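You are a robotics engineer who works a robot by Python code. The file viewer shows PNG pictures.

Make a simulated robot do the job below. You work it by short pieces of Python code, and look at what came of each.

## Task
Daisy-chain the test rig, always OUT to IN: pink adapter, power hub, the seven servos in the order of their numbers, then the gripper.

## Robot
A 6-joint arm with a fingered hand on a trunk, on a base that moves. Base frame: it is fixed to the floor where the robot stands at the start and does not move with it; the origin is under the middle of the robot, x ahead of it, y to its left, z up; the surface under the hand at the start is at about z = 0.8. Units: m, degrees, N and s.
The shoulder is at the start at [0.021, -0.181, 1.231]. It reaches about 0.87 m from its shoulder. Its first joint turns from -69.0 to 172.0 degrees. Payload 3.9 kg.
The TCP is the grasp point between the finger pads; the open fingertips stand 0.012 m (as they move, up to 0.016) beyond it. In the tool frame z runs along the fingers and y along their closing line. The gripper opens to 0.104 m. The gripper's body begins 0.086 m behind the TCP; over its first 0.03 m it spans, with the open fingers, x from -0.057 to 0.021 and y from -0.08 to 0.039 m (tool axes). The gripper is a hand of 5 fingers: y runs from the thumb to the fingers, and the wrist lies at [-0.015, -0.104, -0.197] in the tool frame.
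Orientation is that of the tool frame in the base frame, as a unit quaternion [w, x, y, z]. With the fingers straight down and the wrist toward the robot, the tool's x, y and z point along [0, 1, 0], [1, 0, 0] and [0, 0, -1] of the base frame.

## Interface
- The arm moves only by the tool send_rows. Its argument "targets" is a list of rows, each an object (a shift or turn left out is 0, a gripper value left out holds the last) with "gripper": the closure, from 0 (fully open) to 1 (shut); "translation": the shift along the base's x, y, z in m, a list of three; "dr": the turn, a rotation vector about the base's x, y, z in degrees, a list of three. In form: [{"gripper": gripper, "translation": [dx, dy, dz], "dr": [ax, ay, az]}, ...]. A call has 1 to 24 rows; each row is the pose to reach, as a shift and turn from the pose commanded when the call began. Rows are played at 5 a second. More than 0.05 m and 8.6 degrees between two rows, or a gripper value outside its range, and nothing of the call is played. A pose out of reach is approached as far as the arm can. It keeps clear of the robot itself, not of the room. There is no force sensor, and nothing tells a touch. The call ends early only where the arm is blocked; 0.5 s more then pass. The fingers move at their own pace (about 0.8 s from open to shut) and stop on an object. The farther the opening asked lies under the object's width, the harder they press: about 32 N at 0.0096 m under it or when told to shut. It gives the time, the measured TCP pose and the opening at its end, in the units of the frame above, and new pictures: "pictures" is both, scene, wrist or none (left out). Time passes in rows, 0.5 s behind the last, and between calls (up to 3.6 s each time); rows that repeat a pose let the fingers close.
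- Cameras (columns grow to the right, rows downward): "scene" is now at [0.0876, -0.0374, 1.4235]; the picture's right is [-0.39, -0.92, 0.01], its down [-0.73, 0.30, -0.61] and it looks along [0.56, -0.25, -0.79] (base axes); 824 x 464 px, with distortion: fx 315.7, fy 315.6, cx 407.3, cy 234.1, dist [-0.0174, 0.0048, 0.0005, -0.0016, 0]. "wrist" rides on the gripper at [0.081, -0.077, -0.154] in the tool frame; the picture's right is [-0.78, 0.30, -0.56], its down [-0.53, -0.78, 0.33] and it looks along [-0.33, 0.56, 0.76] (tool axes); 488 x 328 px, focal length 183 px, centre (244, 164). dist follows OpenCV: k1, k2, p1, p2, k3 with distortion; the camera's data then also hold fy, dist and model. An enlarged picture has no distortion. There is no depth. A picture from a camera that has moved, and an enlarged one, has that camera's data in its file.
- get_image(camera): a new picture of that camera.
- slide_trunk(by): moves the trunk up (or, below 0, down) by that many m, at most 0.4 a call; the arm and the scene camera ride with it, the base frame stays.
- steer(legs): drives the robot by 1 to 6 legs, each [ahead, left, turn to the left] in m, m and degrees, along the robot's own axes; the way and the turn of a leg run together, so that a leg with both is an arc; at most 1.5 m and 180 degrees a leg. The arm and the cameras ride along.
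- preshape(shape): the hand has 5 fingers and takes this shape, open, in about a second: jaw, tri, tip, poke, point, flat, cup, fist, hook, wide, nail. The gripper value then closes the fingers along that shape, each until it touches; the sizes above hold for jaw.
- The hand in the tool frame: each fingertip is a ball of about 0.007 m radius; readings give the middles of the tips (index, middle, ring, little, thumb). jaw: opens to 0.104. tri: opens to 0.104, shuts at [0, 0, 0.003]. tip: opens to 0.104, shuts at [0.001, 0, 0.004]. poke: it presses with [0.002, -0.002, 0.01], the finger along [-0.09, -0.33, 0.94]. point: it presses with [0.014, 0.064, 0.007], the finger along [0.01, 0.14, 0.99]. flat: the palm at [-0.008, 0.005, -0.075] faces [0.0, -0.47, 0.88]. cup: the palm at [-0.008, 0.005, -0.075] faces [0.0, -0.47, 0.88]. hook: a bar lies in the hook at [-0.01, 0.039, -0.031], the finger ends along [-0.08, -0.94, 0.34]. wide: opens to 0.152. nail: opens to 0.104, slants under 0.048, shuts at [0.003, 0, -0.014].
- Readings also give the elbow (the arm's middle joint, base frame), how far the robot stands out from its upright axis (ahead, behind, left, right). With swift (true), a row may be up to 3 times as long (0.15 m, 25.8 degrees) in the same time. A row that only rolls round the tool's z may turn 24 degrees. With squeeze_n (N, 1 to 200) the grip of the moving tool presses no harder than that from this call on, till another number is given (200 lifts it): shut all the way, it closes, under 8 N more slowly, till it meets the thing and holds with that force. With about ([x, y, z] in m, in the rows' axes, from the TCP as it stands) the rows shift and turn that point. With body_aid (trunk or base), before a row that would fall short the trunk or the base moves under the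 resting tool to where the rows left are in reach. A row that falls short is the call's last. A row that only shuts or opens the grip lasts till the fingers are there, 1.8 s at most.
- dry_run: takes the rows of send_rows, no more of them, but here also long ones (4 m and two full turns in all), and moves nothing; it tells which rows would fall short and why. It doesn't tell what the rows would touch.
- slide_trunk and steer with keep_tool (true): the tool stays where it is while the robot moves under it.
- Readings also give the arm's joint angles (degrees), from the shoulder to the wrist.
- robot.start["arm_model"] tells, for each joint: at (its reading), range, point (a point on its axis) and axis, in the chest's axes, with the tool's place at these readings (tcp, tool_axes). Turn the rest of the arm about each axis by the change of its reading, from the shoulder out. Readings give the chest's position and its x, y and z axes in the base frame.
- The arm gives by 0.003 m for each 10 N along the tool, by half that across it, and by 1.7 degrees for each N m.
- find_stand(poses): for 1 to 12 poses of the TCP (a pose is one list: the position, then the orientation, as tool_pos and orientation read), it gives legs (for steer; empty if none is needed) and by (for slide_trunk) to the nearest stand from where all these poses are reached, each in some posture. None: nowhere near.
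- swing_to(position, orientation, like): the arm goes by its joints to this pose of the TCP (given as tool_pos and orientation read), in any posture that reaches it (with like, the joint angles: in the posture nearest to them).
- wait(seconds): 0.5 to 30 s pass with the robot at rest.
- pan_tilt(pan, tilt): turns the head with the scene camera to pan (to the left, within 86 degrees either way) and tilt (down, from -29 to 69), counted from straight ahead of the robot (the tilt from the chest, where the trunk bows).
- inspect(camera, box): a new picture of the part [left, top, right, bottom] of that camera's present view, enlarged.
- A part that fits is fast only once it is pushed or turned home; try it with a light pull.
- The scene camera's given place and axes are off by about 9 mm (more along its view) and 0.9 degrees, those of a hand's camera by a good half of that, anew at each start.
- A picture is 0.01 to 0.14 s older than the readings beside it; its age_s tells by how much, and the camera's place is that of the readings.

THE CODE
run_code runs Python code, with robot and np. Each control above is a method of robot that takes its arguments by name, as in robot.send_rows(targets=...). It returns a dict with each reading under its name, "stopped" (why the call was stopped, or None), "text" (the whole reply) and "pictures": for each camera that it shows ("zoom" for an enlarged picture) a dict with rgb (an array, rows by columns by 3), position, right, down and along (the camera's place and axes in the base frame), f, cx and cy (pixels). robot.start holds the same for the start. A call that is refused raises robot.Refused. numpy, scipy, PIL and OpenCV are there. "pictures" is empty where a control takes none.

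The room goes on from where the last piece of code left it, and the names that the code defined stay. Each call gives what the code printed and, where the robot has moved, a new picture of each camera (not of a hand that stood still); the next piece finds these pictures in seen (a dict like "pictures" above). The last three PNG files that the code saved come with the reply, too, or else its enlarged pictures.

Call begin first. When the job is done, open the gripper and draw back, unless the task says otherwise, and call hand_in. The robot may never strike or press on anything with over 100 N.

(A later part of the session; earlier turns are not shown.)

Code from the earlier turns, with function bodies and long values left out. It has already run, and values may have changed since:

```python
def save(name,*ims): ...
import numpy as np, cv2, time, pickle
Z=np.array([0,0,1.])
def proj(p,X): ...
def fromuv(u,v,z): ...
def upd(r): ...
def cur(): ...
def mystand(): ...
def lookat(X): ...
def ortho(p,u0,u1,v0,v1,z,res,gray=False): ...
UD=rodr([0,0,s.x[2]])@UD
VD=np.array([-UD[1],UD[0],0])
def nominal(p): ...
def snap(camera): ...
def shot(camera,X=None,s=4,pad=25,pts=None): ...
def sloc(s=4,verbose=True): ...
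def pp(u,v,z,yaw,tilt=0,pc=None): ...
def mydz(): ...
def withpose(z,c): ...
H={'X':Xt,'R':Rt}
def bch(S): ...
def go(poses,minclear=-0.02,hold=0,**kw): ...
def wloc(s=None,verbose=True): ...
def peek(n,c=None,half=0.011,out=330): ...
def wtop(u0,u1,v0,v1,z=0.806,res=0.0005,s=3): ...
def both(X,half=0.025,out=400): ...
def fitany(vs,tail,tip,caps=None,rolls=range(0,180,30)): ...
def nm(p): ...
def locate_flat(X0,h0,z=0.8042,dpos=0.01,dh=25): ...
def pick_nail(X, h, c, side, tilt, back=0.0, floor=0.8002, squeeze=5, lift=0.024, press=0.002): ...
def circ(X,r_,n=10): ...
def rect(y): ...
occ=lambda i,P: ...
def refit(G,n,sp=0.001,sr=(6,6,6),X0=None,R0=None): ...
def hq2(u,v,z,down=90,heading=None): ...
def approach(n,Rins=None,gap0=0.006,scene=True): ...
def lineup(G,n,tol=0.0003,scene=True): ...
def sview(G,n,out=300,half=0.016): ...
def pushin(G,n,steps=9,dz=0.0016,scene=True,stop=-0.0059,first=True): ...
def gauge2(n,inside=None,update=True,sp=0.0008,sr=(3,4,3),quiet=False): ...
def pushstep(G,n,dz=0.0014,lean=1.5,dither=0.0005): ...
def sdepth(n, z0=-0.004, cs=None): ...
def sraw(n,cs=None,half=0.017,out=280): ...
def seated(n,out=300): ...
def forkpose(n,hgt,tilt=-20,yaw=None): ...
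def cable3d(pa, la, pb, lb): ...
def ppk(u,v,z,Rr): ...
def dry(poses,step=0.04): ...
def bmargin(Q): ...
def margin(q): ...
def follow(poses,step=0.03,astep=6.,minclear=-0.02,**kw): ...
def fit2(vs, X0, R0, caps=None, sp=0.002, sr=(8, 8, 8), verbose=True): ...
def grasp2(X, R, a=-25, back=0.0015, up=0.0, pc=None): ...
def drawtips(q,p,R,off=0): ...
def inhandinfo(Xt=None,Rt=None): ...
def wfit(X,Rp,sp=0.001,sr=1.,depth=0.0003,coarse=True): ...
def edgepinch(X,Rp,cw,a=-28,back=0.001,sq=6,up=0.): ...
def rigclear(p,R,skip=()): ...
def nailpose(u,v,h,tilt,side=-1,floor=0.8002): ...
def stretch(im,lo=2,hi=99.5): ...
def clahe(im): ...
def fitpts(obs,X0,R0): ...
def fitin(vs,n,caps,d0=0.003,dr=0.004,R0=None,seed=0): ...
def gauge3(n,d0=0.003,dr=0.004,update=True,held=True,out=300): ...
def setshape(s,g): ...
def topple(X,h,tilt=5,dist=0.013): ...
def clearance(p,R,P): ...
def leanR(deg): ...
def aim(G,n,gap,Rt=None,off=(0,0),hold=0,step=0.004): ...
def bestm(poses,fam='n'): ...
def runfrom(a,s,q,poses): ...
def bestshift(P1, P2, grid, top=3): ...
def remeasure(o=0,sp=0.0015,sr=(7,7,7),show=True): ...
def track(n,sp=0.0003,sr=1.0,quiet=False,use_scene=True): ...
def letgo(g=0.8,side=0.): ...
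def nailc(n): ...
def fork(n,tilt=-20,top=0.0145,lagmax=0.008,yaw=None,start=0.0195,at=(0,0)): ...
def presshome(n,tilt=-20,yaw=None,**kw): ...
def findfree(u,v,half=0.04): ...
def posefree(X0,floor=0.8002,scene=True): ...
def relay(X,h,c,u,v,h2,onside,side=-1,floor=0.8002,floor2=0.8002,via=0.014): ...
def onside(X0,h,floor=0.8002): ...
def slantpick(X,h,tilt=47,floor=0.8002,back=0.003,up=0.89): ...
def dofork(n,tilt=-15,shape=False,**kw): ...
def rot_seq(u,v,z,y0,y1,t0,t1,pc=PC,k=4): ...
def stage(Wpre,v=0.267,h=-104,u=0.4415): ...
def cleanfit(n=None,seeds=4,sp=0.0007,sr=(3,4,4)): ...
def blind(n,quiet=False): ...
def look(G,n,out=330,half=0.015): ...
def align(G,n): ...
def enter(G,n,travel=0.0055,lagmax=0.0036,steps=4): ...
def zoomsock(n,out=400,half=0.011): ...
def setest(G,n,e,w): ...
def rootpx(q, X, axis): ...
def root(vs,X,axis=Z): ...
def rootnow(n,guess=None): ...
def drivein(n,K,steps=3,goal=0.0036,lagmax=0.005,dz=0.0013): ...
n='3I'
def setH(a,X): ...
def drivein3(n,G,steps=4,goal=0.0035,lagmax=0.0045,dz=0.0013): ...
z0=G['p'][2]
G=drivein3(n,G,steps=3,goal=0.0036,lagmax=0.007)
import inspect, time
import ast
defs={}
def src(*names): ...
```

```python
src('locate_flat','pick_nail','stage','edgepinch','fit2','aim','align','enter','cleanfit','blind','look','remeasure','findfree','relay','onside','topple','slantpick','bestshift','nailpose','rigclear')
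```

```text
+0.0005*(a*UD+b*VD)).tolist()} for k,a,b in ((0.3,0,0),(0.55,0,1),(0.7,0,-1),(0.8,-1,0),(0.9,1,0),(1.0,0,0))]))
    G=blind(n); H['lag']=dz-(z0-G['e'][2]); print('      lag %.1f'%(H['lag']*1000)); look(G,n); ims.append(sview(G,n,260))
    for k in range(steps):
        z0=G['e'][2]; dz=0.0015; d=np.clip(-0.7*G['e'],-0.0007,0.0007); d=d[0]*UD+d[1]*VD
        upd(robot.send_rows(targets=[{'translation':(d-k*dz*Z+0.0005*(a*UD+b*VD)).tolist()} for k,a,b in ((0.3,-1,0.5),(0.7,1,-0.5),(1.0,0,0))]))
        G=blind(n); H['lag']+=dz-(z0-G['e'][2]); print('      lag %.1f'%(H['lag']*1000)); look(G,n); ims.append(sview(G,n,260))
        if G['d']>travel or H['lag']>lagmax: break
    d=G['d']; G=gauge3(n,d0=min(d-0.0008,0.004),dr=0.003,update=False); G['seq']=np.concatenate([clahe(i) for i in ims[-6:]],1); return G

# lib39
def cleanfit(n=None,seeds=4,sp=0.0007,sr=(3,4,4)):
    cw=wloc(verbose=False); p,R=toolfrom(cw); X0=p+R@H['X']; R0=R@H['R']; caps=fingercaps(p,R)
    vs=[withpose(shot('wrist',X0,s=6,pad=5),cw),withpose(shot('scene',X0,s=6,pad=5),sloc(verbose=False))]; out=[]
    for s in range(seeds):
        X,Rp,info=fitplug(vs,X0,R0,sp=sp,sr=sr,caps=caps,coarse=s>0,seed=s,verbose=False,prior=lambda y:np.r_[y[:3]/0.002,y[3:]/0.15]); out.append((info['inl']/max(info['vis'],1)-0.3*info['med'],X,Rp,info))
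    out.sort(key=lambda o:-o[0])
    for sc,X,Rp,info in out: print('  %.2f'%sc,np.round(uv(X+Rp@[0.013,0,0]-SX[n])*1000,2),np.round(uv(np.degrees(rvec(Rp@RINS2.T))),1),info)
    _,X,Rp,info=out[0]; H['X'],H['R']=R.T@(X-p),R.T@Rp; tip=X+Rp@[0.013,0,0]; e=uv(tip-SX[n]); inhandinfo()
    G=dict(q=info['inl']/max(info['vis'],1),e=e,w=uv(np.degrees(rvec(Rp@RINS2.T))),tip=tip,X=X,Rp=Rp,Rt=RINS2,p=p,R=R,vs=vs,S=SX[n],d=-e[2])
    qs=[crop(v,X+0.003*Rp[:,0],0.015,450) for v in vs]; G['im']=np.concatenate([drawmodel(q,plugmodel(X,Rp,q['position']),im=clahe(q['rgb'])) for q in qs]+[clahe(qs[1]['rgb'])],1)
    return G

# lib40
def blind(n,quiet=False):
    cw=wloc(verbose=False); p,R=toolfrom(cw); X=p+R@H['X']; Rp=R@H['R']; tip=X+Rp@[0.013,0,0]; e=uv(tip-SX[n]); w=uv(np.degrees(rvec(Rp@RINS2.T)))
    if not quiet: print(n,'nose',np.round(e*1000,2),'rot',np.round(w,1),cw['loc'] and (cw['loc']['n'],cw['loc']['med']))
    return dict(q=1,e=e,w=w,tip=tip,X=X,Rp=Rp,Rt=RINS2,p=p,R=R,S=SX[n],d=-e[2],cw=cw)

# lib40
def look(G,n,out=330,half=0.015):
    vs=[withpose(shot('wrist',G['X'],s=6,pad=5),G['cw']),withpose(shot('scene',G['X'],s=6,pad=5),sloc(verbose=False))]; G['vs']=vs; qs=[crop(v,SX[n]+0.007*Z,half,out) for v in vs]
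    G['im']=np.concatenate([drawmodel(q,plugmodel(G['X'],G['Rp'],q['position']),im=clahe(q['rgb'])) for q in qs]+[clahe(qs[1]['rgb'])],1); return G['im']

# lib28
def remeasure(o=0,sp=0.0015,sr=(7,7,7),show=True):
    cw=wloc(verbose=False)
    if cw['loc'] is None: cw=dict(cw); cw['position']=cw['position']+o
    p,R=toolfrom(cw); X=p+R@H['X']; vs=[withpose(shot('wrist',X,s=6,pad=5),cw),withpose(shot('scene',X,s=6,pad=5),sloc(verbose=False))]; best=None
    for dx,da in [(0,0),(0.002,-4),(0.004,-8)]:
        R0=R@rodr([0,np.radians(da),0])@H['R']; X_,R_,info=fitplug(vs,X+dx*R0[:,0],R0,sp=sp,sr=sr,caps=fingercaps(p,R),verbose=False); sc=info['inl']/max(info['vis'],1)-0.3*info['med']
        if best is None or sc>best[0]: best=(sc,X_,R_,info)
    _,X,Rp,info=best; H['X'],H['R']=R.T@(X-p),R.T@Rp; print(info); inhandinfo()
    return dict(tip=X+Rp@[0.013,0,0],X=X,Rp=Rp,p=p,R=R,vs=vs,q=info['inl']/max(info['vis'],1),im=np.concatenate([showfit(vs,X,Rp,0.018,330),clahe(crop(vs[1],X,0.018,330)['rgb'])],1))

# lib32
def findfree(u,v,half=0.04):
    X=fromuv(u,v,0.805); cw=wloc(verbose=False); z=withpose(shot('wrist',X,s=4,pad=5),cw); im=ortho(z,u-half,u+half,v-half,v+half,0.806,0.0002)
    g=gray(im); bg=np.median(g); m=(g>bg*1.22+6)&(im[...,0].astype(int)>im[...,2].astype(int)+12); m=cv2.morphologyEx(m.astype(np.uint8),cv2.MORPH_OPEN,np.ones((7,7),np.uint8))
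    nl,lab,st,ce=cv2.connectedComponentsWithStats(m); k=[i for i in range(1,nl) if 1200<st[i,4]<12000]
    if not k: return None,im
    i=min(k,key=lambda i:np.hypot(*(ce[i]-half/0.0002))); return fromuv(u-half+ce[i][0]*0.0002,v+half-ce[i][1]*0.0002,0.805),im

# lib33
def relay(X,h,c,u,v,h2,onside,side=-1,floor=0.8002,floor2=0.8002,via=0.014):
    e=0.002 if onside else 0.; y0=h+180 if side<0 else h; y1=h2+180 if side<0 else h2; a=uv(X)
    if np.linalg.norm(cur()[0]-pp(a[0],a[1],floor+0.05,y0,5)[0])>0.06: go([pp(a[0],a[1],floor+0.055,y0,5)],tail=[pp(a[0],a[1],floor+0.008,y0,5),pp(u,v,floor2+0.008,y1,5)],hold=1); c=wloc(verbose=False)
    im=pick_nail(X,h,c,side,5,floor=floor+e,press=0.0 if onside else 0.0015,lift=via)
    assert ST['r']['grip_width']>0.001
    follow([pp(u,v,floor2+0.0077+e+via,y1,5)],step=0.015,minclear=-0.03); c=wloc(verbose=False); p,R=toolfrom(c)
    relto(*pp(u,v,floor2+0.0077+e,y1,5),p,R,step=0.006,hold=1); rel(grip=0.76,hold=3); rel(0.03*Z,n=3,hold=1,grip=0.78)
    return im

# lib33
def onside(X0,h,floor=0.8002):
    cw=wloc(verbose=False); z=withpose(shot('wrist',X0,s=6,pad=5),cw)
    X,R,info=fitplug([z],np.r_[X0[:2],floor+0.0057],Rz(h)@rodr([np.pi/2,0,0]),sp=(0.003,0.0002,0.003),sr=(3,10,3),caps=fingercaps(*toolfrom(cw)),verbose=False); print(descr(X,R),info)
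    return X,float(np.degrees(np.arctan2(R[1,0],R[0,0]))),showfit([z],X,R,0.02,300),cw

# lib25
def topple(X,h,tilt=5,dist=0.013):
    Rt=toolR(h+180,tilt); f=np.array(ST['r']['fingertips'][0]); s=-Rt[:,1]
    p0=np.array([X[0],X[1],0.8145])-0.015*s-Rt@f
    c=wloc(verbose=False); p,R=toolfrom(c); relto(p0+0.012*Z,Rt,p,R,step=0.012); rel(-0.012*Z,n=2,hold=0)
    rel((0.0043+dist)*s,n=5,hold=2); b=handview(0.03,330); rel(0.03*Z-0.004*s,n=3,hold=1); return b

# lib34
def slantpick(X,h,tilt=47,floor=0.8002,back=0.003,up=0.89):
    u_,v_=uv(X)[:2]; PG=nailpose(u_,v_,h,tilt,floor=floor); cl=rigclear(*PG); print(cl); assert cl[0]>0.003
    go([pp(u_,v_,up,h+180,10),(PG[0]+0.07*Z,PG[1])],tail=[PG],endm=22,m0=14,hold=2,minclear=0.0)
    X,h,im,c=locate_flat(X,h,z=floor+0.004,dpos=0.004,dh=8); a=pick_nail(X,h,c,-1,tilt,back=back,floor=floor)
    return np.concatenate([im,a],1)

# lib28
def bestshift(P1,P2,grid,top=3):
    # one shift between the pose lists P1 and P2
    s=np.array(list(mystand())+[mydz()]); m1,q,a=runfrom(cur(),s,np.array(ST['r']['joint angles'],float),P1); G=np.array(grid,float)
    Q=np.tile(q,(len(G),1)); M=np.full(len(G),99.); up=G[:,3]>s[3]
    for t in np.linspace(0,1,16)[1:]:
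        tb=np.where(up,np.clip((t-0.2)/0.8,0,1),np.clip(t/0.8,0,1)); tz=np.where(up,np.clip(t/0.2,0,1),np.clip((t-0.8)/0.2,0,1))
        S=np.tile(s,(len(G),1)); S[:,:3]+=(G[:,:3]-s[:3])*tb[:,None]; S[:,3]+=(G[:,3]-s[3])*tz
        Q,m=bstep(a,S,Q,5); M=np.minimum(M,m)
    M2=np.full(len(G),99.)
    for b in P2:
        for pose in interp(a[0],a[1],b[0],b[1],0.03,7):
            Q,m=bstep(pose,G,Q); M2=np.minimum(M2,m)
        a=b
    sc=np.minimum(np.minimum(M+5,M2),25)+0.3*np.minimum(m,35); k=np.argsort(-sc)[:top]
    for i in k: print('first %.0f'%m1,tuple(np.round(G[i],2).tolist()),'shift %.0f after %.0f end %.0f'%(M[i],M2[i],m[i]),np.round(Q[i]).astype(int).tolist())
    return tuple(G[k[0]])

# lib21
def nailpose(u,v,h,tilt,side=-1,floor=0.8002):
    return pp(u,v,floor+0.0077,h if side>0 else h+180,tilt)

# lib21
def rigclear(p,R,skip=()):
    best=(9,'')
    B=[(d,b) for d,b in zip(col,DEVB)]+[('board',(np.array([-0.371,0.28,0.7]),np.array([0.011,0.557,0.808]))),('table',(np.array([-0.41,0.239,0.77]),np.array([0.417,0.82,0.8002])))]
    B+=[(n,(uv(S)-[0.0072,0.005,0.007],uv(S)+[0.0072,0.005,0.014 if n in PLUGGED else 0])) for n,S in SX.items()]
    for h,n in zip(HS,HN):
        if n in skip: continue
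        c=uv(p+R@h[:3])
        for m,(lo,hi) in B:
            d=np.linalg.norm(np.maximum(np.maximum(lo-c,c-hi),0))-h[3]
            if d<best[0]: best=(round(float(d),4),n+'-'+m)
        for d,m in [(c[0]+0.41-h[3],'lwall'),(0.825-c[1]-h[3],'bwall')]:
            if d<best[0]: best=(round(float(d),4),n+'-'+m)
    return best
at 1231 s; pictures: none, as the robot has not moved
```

```python
src('go','route','doroute','follow','rel','drive','shift','chk_shift','plan','lookat','clearance','posefree','runfrom','setshape','inhandinfo','leanR','wloc','shot')
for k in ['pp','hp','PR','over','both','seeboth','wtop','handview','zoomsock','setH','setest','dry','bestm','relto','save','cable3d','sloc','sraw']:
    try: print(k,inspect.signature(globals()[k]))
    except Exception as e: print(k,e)
```

```text
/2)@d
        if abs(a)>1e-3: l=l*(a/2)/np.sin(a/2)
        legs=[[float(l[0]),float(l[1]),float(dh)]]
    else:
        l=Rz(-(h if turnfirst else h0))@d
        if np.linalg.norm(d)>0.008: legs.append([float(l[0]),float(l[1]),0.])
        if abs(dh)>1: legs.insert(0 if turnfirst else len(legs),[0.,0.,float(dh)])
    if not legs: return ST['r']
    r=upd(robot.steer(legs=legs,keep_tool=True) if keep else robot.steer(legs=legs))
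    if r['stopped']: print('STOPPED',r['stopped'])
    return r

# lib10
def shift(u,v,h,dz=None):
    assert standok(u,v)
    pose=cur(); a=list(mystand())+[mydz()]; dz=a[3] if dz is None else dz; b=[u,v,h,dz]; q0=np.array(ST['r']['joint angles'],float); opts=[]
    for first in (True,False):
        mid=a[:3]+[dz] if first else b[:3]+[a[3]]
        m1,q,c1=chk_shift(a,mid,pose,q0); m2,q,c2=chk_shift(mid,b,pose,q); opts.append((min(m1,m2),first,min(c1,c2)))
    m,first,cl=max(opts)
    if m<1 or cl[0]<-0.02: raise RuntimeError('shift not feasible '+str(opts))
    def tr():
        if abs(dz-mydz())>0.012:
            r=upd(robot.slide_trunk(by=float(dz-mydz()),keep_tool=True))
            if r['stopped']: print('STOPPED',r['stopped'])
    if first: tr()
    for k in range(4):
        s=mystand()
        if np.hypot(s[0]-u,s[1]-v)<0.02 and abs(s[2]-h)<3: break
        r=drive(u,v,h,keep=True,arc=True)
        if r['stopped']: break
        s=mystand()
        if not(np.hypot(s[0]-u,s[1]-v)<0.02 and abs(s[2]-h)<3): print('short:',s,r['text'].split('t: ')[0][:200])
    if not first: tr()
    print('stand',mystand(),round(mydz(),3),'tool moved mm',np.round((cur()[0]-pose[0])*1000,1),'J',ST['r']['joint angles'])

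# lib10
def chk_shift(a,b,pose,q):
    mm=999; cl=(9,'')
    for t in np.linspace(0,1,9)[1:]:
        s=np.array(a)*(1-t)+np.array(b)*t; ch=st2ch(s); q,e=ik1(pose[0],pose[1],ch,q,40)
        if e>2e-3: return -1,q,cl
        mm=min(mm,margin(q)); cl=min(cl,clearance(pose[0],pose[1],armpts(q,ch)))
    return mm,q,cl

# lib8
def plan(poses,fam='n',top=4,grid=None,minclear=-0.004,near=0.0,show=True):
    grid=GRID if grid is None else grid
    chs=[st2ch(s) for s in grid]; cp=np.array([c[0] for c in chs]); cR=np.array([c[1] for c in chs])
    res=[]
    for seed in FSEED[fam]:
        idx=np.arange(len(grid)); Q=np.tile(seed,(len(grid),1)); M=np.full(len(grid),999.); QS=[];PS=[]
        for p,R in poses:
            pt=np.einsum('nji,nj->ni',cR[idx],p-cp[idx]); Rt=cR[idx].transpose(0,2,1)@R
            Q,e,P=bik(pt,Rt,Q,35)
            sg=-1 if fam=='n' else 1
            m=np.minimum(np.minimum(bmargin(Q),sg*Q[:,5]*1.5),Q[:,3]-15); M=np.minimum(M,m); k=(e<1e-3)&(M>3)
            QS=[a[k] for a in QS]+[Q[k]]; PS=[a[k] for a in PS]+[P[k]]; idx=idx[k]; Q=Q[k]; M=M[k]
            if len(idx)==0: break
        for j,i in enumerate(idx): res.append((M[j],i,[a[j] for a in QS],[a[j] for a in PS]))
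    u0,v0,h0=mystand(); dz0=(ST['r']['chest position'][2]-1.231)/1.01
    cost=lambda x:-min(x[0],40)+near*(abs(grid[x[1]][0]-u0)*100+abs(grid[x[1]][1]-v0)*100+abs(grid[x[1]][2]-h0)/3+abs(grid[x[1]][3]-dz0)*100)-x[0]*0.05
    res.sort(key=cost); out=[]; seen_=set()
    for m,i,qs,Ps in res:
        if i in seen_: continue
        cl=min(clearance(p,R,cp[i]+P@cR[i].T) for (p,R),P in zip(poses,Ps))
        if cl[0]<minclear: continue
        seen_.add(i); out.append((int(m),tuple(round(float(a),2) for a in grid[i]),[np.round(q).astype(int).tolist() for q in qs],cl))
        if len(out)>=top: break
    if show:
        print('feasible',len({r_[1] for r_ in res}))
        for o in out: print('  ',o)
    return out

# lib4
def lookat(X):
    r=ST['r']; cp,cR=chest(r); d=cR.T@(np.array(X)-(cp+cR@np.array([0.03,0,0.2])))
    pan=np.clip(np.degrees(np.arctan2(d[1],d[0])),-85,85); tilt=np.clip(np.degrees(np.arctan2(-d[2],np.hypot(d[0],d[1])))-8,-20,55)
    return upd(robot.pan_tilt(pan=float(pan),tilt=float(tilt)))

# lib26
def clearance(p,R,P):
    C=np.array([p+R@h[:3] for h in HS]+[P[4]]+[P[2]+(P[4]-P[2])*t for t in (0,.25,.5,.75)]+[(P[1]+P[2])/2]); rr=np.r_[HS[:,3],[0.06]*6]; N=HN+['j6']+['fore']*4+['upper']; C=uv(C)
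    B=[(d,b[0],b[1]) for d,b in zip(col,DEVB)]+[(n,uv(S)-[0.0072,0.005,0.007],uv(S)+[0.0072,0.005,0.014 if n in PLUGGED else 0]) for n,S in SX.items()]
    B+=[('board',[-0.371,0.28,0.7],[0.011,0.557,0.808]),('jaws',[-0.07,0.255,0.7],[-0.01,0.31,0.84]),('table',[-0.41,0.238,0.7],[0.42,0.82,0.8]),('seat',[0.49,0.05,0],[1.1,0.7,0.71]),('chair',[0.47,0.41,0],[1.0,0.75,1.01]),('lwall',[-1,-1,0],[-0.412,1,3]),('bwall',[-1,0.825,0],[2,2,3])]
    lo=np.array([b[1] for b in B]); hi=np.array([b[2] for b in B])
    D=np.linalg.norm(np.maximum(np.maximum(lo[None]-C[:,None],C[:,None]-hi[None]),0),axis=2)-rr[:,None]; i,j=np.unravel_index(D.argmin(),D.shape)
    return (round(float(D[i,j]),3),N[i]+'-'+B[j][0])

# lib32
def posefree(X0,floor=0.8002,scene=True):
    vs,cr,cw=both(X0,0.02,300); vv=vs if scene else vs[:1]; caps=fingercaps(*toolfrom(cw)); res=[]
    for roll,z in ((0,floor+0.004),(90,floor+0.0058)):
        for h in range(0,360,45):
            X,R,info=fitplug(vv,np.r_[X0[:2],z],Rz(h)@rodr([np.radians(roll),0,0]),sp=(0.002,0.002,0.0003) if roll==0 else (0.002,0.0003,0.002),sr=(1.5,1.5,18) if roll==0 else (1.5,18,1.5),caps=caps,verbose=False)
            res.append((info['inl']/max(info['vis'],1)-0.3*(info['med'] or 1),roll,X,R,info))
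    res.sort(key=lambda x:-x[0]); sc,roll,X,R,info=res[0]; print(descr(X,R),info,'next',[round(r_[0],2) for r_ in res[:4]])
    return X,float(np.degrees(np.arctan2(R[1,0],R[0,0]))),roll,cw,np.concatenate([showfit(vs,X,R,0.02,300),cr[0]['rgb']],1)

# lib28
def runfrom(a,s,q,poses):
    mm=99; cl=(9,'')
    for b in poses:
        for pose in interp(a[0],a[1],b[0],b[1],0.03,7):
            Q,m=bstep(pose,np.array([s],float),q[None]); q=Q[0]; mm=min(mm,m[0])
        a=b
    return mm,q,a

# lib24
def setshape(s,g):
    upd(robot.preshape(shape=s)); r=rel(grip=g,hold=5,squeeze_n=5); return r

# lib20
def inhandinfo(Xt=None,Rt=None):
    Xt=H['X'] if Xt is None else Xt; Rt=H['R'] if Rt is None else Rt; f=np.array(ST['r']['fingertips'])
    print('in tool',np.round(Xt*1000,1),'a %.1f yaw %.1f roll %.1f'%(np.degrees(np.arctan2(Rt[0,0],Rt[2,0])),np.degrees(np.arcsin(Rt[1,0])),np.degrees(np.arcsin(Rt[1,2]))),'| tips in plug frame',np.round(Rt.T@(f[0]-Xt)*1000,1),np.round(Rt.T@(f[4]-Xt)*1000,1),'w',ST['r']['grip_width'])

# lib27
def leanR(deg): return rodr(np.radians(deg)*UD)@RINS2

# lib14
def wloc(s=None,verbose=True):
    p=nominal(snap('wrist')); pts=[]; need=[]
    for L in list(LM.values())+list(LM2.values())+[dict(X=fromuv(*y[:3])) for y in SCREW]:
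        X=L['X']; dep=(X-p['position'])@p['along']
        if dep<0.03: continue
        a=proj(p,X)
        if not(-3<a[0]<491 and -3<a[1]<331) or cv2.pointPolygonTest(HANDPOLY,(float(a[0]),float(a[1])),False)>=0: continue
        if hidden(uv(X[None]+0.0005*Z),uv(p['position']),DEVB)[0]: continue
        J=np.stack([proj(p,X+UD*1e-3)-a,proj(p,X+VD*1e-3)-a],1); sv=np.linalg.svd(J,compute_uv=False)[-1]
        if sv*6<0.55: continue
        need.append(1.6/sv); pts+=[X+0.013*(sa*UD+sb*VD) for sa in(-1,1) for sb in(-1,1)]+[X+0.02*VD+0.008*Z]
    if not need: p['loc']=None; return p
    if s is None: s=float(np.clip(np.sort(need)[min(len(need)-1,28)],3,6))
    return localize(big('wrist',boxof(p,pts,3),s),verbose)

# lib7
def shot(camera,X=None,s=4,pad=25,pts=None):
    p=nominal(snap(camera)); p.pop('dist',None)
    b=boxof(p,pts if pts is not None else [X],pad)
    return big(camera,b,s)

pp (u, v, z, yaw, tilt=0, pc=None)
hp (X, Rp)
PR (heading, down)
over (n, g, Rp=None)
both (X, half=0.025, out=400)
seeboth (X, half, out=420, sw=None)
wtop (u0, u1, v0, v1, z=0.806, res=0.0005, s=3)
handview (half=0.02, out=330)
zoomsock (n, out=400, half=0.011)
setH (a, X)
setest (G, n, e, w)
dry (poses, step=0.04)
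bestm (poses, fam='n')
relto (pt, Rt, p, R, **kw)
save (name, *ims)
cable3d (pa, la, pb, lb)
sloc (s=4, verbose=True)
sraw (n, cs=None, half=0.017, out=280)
at 1231 s; pictures: none, as the robot has not moved
```

```python
src('locate_flat','pick_nail','stage','edgepinch','fit2','aim','align','enter')
```

```text
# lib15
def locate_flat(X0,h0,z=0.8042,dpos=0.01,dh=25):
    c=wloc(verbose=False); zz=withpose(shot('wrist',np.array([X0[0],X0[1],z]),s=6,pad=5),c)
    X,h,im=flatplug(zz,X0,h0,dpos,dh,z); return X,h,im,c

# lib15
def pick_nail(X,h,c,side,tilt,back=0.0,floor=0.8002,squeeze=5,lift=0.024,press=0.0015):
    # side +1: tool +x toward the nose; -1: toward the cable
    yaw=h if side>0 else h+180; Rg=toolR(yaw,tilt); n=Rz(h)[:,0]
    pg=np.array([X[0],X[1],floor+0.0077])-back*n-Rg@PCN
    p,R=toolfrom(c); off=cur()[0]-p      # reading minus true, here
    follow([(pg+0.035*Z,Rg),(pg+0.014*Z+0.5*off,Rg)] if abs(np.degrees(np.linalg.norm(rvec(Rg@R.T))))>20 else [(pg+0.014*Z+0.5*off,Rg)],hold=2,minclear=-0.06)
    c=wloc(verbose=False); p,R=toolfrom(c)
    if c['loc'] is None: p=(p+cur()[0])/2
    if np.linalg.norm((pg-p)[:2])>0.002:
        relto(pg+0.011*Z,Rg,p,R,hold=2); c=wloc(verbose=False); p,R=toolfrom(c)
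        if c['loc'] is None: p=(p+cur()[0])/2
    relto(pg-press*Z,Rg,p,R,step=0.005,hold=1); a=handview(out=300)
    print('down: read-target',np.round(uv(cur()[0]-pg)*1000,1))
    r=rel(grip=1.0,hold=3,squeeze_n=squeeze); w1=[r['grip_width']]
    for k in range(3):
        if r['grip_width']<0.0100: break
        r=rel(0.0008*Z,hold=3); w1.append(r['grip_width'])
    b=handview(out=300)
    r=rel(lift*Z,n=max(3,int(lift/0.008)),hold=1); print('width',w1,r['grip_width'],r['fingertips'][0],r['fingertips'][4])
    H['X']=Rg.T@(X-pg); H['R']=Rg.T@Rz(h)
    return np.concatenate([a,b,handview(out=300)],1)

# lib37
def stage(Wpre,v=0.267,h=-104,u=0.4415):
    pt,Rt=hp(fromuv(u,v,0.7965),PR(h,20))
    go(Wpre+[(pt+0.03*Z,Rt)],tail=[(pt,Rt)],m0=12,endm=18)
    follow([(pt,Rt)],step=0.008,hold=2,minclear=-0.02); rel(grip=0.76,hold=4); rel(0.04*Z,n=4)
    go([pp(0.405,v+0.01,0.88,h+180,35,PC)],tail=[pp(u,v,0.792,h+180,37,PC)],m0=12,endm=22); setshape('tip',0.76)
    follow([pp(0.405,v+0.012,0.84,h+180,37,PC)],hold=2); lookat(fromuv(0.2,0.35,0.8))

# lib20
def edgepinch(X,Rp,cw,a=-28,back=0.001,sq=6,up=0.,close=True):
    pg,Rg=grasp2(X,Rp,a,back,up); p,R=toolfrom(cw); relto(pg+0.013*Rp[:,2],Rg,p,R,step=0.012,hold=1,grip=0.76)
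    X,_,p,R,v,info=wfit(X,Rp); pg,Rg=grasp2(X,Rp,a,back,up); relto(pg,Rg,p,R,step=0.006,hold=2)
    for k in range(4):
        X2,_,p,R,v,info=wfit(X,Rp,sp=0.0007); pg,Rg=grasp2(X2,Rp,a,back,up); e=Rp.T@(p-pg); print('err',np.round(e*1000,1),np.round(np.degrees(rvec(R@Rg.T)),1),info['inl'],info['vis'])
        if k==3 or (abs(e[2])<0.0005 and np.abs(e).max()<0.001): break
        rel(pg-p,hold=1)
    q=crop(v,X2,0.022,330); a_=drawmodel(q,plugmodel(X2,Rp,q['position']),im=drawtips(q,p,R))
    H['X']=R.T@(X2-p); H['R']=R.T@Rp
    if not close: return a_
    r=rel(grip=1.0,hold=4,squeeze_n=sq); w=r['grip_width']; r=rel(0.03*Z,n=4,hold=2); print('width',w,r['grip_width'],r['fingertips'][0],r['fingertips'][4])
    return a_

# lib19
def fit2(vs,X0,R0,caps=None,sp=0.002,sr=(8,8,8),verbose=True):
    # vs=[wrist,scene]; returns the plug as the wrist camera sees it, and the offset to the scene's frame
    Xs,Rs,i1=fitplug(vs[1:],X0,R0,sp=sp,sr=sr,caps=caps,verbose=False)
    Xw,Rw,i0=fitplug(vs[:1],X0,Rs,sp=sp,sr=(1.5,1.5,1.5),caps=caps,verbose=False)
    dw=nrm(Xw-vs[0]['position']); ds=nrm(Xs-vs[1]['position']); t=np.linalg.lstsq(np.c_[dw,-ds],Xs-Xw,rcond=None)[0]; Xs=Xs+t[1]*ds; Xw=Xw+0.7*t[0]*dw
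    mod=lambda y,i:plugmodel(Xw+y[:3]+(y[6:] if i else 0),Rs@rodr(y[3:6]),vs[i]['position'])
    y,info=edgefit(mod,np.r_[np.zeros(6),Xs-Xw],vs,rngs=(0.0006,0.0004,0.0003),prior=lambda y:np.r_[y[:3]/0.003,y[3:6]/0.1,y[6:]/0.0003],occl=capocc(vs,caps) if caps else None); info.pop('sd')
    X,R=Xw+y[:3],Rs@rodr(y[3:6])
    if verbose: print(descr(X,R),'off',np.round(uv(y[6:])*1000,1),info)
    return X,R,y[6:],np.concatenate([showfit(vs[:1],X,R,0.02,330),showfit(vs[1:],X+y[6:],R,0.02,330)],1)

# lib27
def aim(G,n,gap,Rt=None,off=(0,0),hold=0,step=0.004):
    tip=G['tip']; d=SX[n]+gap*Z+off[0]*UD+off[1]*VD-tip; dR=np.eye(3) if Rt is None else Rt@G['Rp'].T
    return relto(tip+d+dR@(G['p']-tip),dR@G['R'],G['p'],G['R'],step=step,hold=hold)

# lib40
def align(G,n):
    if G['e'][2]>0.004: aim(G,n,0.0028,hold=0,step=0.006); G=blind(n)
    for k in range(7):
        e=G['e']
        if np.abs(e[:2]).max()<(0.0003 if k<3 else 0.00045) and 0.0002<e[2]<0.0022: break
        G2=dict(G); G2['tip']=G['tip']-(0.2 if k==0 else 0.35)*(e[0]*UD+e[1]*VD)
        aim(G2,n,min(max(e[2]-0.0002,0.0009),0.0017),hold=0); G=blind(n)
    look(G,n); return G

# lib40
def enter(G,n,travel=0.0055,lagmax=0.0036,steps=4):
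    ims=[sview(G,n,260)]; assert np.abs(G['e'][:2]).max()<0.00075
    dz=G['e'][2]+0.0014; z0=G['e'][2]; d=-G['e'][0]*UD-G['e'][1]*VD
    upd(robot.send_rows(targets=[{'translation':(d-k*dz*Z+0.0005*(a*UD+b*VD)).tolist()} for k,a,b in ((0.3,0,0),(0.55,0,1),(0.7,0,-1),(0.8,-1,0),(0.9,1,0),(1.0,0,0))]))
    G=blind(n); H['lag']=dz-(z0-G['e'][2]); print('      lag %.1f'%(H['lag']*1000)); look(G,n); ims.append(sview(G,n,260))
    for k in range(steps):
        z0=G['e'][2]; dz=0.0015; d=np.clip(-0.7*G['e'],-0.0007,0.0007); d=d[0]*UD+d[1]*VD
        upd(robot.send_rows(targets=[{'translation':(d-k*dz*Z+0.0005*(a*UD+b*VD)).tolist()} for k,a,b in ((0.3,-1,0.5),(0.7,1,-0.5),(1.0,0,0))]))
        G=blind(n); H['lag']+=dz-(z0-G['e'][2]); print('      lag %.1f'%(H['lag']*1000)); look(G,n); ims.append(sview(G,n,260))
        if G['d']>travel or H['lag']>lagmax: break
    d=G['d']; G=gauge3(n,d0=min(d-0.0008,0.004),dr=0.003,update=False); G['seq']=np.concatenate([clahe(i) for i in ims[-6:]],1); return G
at 1231 s; pictures: none, as the robot has not moved
```

```python
src('go','route','doroute','follow','rel','drive','standok','root')
```

```text
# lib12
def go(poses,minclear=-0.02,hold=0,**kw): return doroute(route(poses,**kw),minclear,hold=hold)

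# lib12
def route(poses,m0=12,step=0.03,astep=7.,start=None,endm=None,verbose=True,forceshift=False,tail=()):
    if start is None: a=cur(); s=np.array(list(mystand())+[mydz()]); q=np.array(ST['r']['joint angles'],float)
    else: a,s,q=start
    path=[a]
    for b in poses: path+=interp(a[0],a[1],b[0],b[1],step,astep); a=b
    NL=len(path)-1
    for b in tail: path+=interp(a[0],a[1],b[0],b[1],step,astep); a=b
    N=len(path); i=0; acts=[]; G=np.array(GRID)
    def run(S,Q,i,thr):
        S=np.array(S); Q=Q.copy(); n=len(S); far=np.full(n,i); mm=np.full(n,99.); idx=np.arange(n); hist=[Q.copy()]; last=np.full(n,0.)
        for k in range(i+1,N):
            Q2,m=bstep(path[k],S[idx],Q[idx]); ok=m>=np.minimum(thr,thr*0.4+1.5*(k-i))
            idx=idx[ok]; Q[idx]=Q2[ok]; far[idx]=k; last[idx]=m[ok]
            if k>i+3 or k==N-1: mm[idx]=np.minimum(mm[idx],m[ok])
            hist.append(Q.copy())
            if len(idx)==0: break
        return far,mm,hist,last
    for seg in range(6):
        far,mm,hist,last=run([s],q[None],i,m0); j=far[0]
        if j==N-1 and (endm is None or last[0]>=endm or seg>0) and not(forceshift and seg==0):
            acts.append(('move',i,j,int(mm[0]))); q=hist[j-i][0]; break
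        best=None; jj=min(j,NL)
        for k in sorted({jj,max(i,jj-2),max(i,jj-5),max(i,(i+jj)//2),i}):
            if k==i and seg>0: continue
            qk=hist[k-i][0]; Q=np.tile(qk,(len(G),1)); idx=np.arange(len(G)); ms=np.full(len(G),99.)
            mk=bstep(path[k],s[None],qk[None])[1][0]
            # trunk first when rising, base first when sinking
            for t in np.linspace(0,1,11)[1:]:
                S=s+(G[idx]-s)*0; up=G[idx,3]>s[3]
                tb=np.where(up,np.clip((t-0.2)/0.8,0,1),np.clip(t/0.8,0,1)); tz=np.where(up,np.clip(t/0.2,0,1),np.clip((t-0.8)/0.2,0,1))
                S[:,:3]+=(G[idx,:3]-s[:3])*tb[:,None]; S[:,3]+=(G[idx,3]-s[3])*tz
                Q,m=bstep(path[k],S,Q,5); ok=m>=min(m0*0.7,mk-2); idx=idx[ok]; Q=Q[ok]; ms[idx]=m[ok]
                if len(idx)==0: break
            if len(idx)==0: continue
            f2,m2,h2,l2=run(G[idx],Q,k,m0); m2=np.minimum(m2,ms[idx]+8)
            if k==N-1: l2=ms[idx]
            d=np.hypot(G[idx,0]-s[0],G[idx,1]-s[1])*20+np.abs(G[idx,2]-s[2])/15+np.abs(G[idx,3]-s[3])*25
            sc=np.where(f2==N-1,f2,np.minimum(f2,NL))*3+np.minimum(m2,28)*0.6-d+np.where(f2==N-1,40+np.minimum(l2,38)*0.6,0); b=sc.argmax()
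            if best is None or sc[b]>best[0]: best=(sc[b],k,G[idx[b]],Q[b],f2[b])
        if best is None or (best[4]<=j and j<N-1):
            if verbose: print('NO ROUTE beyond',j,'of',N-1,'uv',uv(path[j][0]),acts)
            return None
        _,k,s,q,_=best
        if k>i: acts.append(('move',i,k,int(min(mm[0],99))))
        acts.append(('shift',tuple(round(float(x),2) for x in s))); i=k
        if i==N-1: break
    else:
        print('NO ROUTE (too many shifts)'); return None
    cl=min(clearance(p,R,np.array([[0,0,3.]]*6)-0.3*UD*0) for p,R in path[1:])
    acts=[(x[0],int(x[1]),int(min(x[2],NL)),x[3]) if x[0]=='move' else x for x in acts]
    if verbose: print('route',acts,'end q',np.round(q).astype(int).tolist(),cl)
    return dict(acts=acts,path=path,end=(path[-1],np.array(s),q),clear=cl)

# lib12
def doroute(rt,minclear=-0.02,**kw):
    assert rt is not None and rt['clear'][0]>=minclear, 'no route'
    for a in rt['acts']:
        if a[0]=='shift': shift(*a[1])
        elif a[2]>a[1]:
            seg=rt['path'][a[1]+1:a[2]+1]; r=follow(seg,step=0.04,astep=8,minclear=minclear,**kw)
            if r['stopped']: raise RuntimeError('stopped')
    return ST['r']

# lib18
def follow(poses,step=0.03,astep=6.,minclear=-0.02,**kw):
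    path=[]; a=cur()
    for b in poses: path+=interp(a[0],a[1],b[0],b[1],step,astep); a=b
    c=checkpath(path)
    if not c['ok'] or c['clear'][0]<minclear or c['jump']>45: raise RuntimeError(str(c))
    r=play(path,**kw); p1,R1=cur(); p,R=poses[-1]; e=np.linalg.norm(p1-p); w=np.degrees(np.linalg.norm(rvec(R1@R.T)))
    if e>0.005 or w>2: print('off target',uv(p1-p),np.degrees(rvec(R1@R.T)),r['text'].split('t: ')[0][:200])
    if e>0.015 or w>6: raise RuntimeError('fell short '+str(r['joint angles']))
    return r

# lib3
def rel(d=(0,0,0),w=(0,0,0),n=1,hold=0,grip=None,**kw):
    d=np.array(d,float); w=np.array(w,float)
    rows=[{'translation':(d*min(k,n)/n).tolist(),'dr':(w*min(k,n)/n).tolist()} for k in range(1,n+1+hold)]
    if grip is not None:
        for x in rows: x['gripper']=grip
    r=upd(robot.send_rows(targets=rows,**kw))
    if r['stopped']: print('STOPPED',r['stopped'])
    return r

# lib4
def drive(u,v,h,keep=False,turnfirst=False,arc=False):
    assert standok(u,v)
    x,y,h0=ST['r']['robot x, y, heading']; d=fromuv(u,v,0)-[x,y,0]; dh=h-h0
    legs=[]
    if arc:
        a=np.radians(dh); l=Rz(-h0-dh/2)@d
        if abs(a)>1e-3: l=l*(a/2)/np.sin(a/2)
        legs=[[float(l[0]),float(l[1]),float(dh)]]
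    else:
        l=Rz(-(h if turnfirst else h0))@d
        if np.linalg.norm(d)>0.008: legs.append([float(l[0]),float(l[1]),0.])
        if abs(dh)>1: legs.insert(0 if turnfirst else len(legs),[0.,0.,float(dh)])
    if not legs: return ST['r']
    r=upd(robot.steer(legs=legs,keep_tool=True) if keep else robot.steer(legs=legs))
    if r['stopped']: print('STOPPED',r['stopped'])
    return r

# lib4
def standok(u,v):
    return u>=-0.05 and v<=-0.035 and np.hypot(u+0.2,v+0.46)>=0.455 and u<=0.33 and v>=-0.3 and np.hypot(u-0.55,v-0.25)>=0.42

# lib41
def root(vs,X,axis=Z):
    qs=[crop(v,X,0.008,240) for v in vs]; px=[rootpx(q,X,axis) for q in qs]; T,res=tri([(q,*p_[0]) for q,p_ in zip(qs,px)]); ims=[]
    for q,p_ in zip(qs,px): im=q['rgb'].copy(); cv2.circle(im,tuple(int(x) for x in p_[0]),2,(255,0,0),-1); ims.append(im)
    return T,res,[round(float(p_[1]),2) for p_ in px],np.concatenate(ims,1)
at 1231 s; pictures: none, as the robot has not moved
```

```python
n='3I'
G=gauge3(n,d0=0.004,dr=0.003,update=False,out=400); save('a.png',G['im']); print(mystand(),mydz(),H['lag'])
```

```text
3I depth 4.0 rot [-0.4 -0.6 -1.8] q 0.73 w 0.0039 pinch [ 1.4  6.7 12.1]
(0.114, -0.066, 58.4) -0.01772277227722775 0.0056649918066262305
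at 1231 s; pictures: a.png
```

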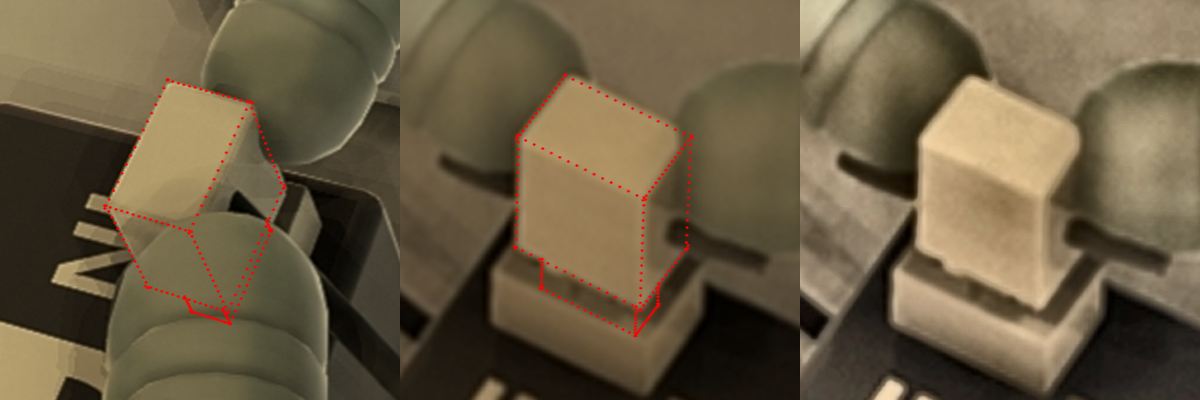

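```python
H['lag']=0.004
letgo(0.8)
G=gauge3(n,d0=0.004,held=False,out=400); save('a.png',G['im'])
```

```text
3I depth 4.0 rot [ 0.7  2.4 -0.7] q 0.87 w 0.0207 pinch [ 0.5 21.8 41. ]
at 1234 s; pictures: scene, wrist, a.png
```

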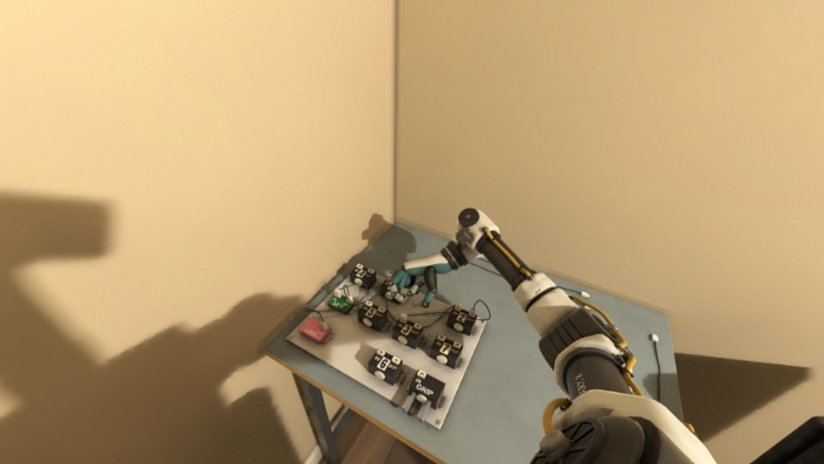

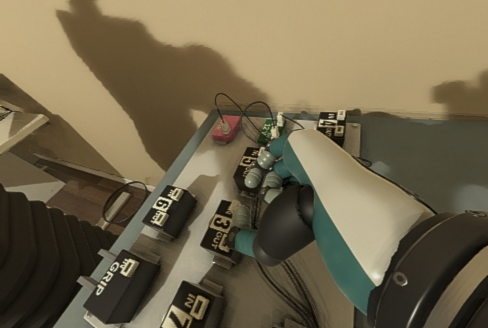

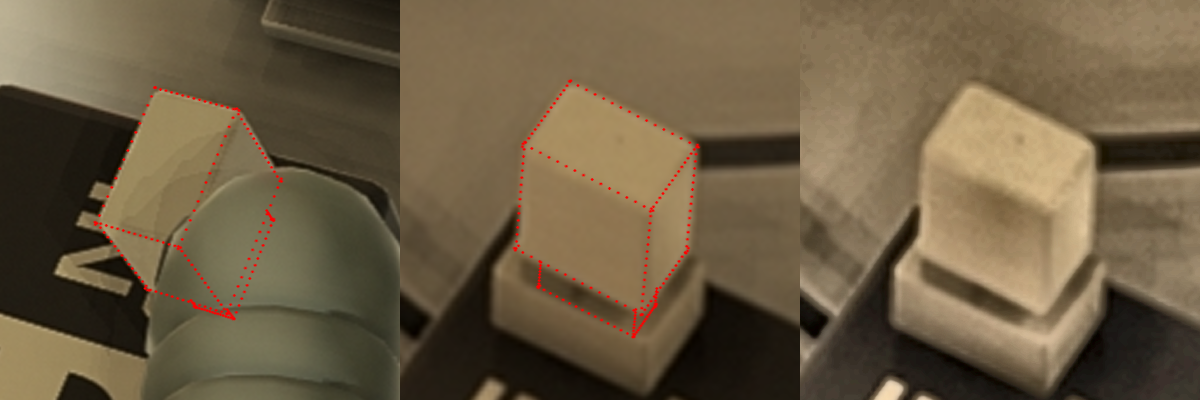

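```python
im=dofork(n); save('a.png',im)
```

```text
route [('move', 0, 6, 24)] end q [-3, 62, 0, 109, 79, -57, -4] (0.027, 'thumb-3O')
fork [-0.7 -0.5 18.8] 0.0028
    [-0.1 -0.2 17.2] lag 0.4 0.0028
    [ 0.2  0.4 17. ] lag 2.2 0.0036
    [-0.2  1.2 16.3] lag 3.5 0.0039
    [ 0.1  0.8 15.5] lag 4.7 0.0035
    [ 0.6  0.9 13.8] lag 5.0 0.0034
    [-0.3  1.1 14.4] lag 7.6 0.0043
    [ 0.4 -0.2 14.1] lag 9.3 0.0051
3I depth 6.2 rot [-2.5 -0.2  1.4] q 0.75 w 0.0232 pinch [-0.4 21.5 52.4]
at 1250 s; pictures: scene, wrist, a.png
```

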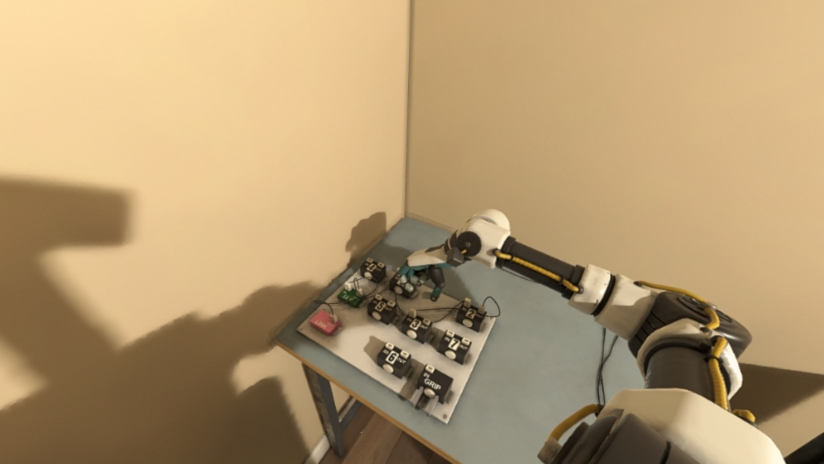

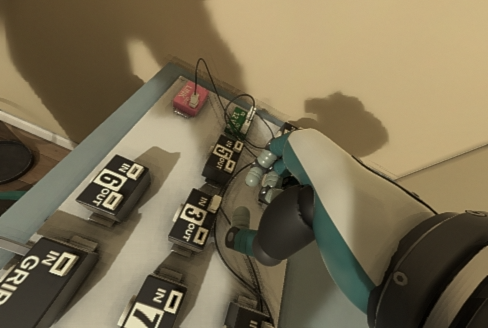

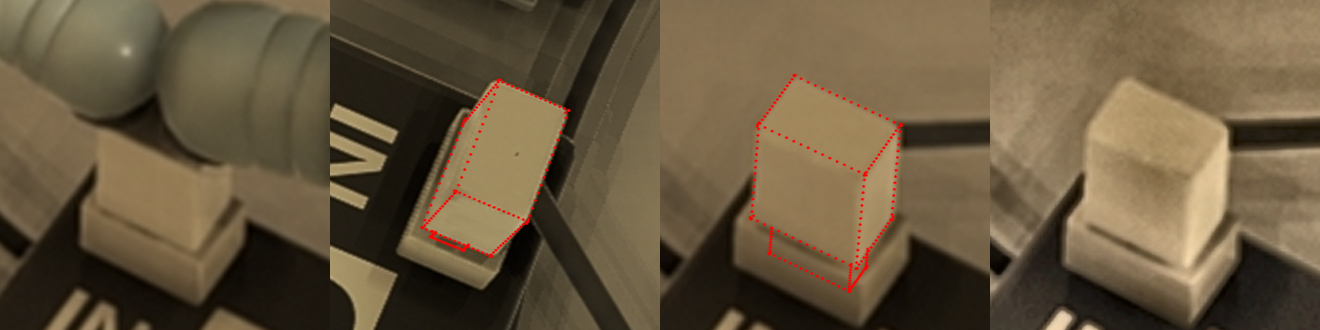

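```python
p,R=cur()
go([(p+0.08*Z,R),pp(0.05,0.45,1.02,169,5)],m0=14)
lookat(fromuv(0.0,0.55,0.8))
c=wloc(); 
im=wtop(-0.41,0.42,0.24,0.82,res=0.0007,s=3)
print(type(im)); 
save('a.png',im if isinstance(im,np.ndarray) else im[0])
```

```text
route [('move', 0, 1, 99), ('shift', (0.24, -0.12, 50.0, 0.1)), ('move', 1, 10, 29)] end q [0, 59, 0, 111, 64, -63, -13] (0.086, 'thumb-3I')
stand (0.241, -0.12, 49.5) 0.099 tool moved mm [ 2.4 -0.3 -2.3] J [56.2, 17.5, 0.0, 30.8, 46.5, -72.2, -46.2]
loc wrist {'n': 26, 'ne': 0, 'med': 0.09, 'd': array([-0.3, -1.6, -0.8]), 'rot': 0.26}
<class 'tuple'>
Traceback (most recent call last):
  File "code262", line 7, in <module>
    save('a.png',im if isinstance(im,np.ndarray) else im[0])
    ~~~~^^^^^^^^^^^^^^^^^^^^^^^^^^^^^^^^^^^^^^^^^^^^^^^^^^^^
  File "code4", line 6, in save
    h=max(i.shape[0] for i in ims)
  File "code4", line 6, in <genexpr>
    h=max(i.shape[0] for i in ims)
          ^^^^^^^
AttributeError: 'dict' object has no attribute 'shape'
at 1260 s; pictures: scene, wrist, 5365_zoom.png, 5366_zoom.png, 5367_zoom.png
```

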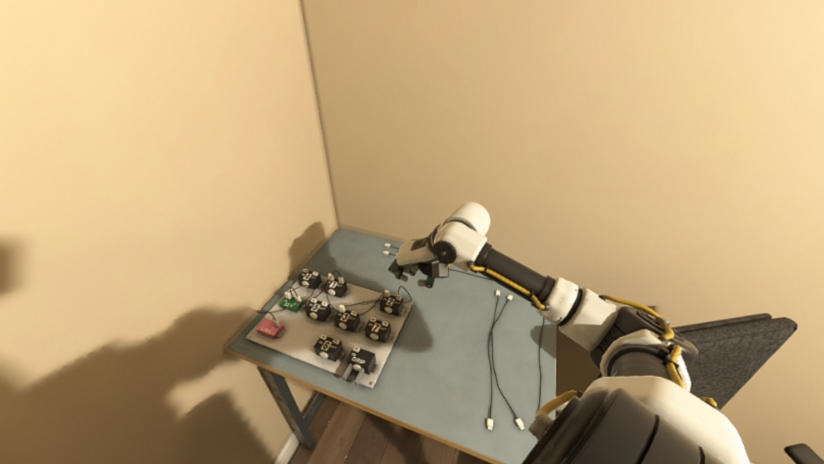

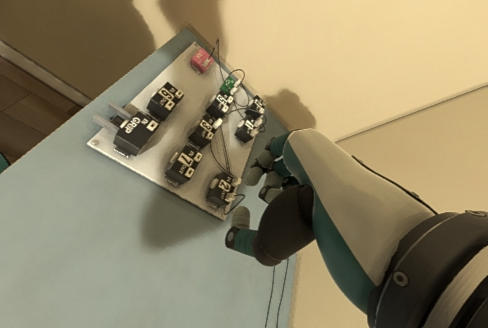

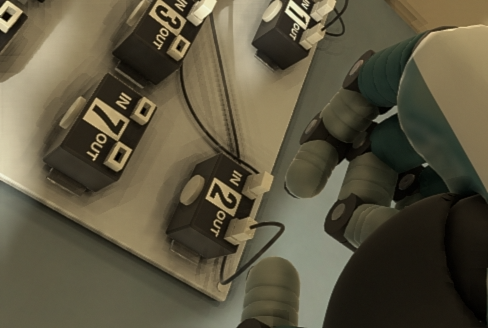

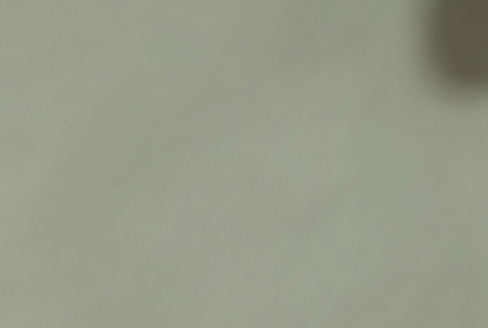

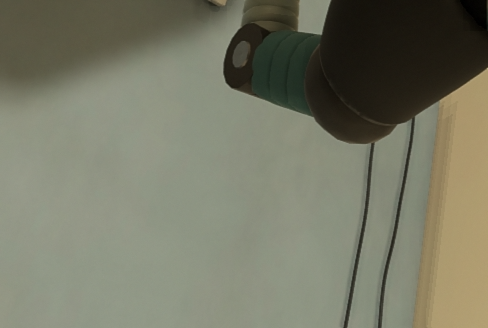

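```python
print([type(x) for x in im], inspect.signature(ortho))
cs=sloc(); 
def stop(u0,u1,v0,v1,z=0.803,res=0.0006,cs=None):
    cs=sloc(verbose=False) if cs is None else cs
    pts=[fromuv(a,b,z) for a in (u0,u1) for b in (v0,v1)]
    p=nominal(snap('scene')); p.pop('dist',None); b=np.array([proj(p,x) for x in pts]); w=b.max(0)-b.min(0); s=float(np.clip(min(824/(w[0]+10),464/(w[1]+10)),1,6))
    zz=withpose(shot('scene',pts=pts,s=s,pad=5),cs); return ortho(zz,u0,u1,v0,v1,z,res)
a=stop(0.1,0.44,0.24,0.8,res=0.0007,cs=cs); b=stop(-0.41,0.05,0.26,0.82,z=0.83,res=0.0007,cs=cs)
save('a.png',b,a)
```

```text
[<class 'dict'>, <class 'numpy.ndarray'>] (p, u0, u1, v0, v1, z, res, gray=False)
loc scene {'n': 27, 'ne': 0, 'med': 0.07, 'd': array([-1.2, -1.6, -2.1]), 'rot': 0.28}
at 1260 s; pictures: a.png
```

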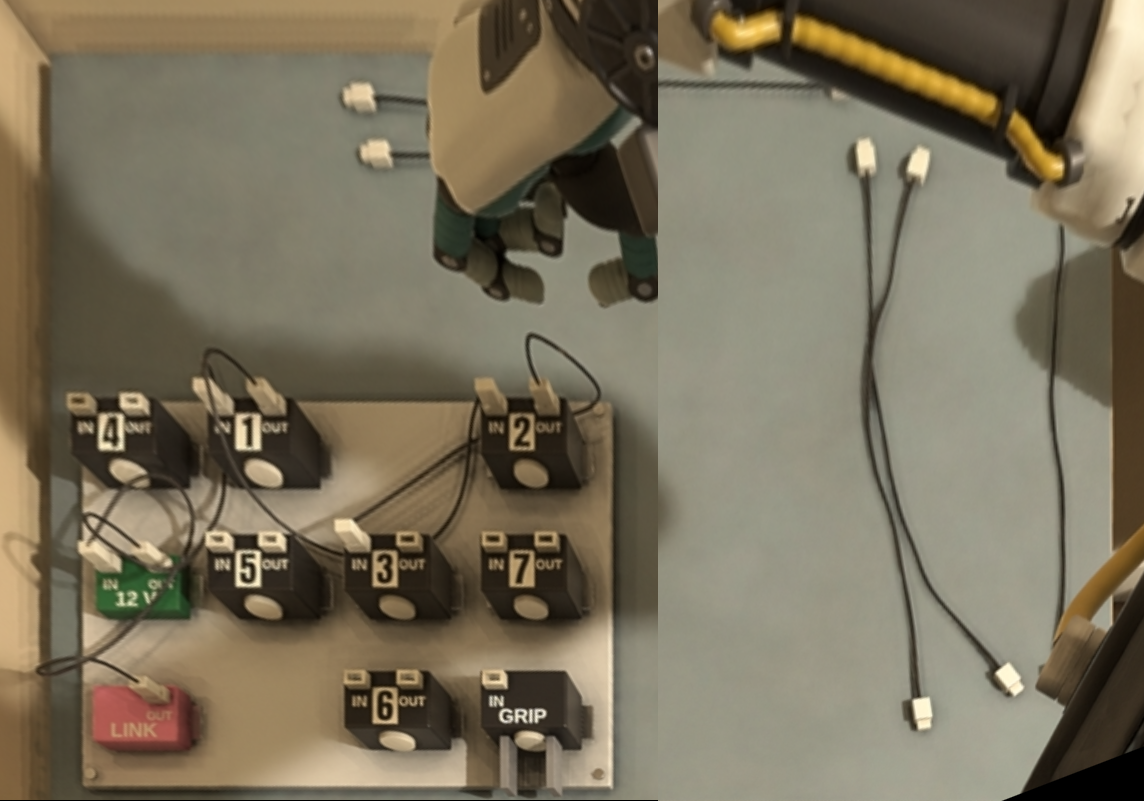

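```python
go([pp(0.25,0.56,0.90,150,5)],m0=14,hold=2)
c,im=wtop(0.20,0.32,0.44,0.62,z=0.802,res=0.0002,s=4); save('a.png',np.rot90(im).copy())
```

```text
route [('shift', (0.28, -0.16, 50.0, 0.1)), ('move', 0, 9, 39)] end q [-8, 64, 0, 75, 83, -41, -34] (0.077, 'wrist-chair')
stand (0.279, -0.161, 50.0) 0.099 tool moved mm [1.6 0.1 0.8] J [17.1, 45.7, 0.0, 98.4, 57.5, -76.7, -23.3]
at 1265 s; pictures: scene, wrist, a.png
```

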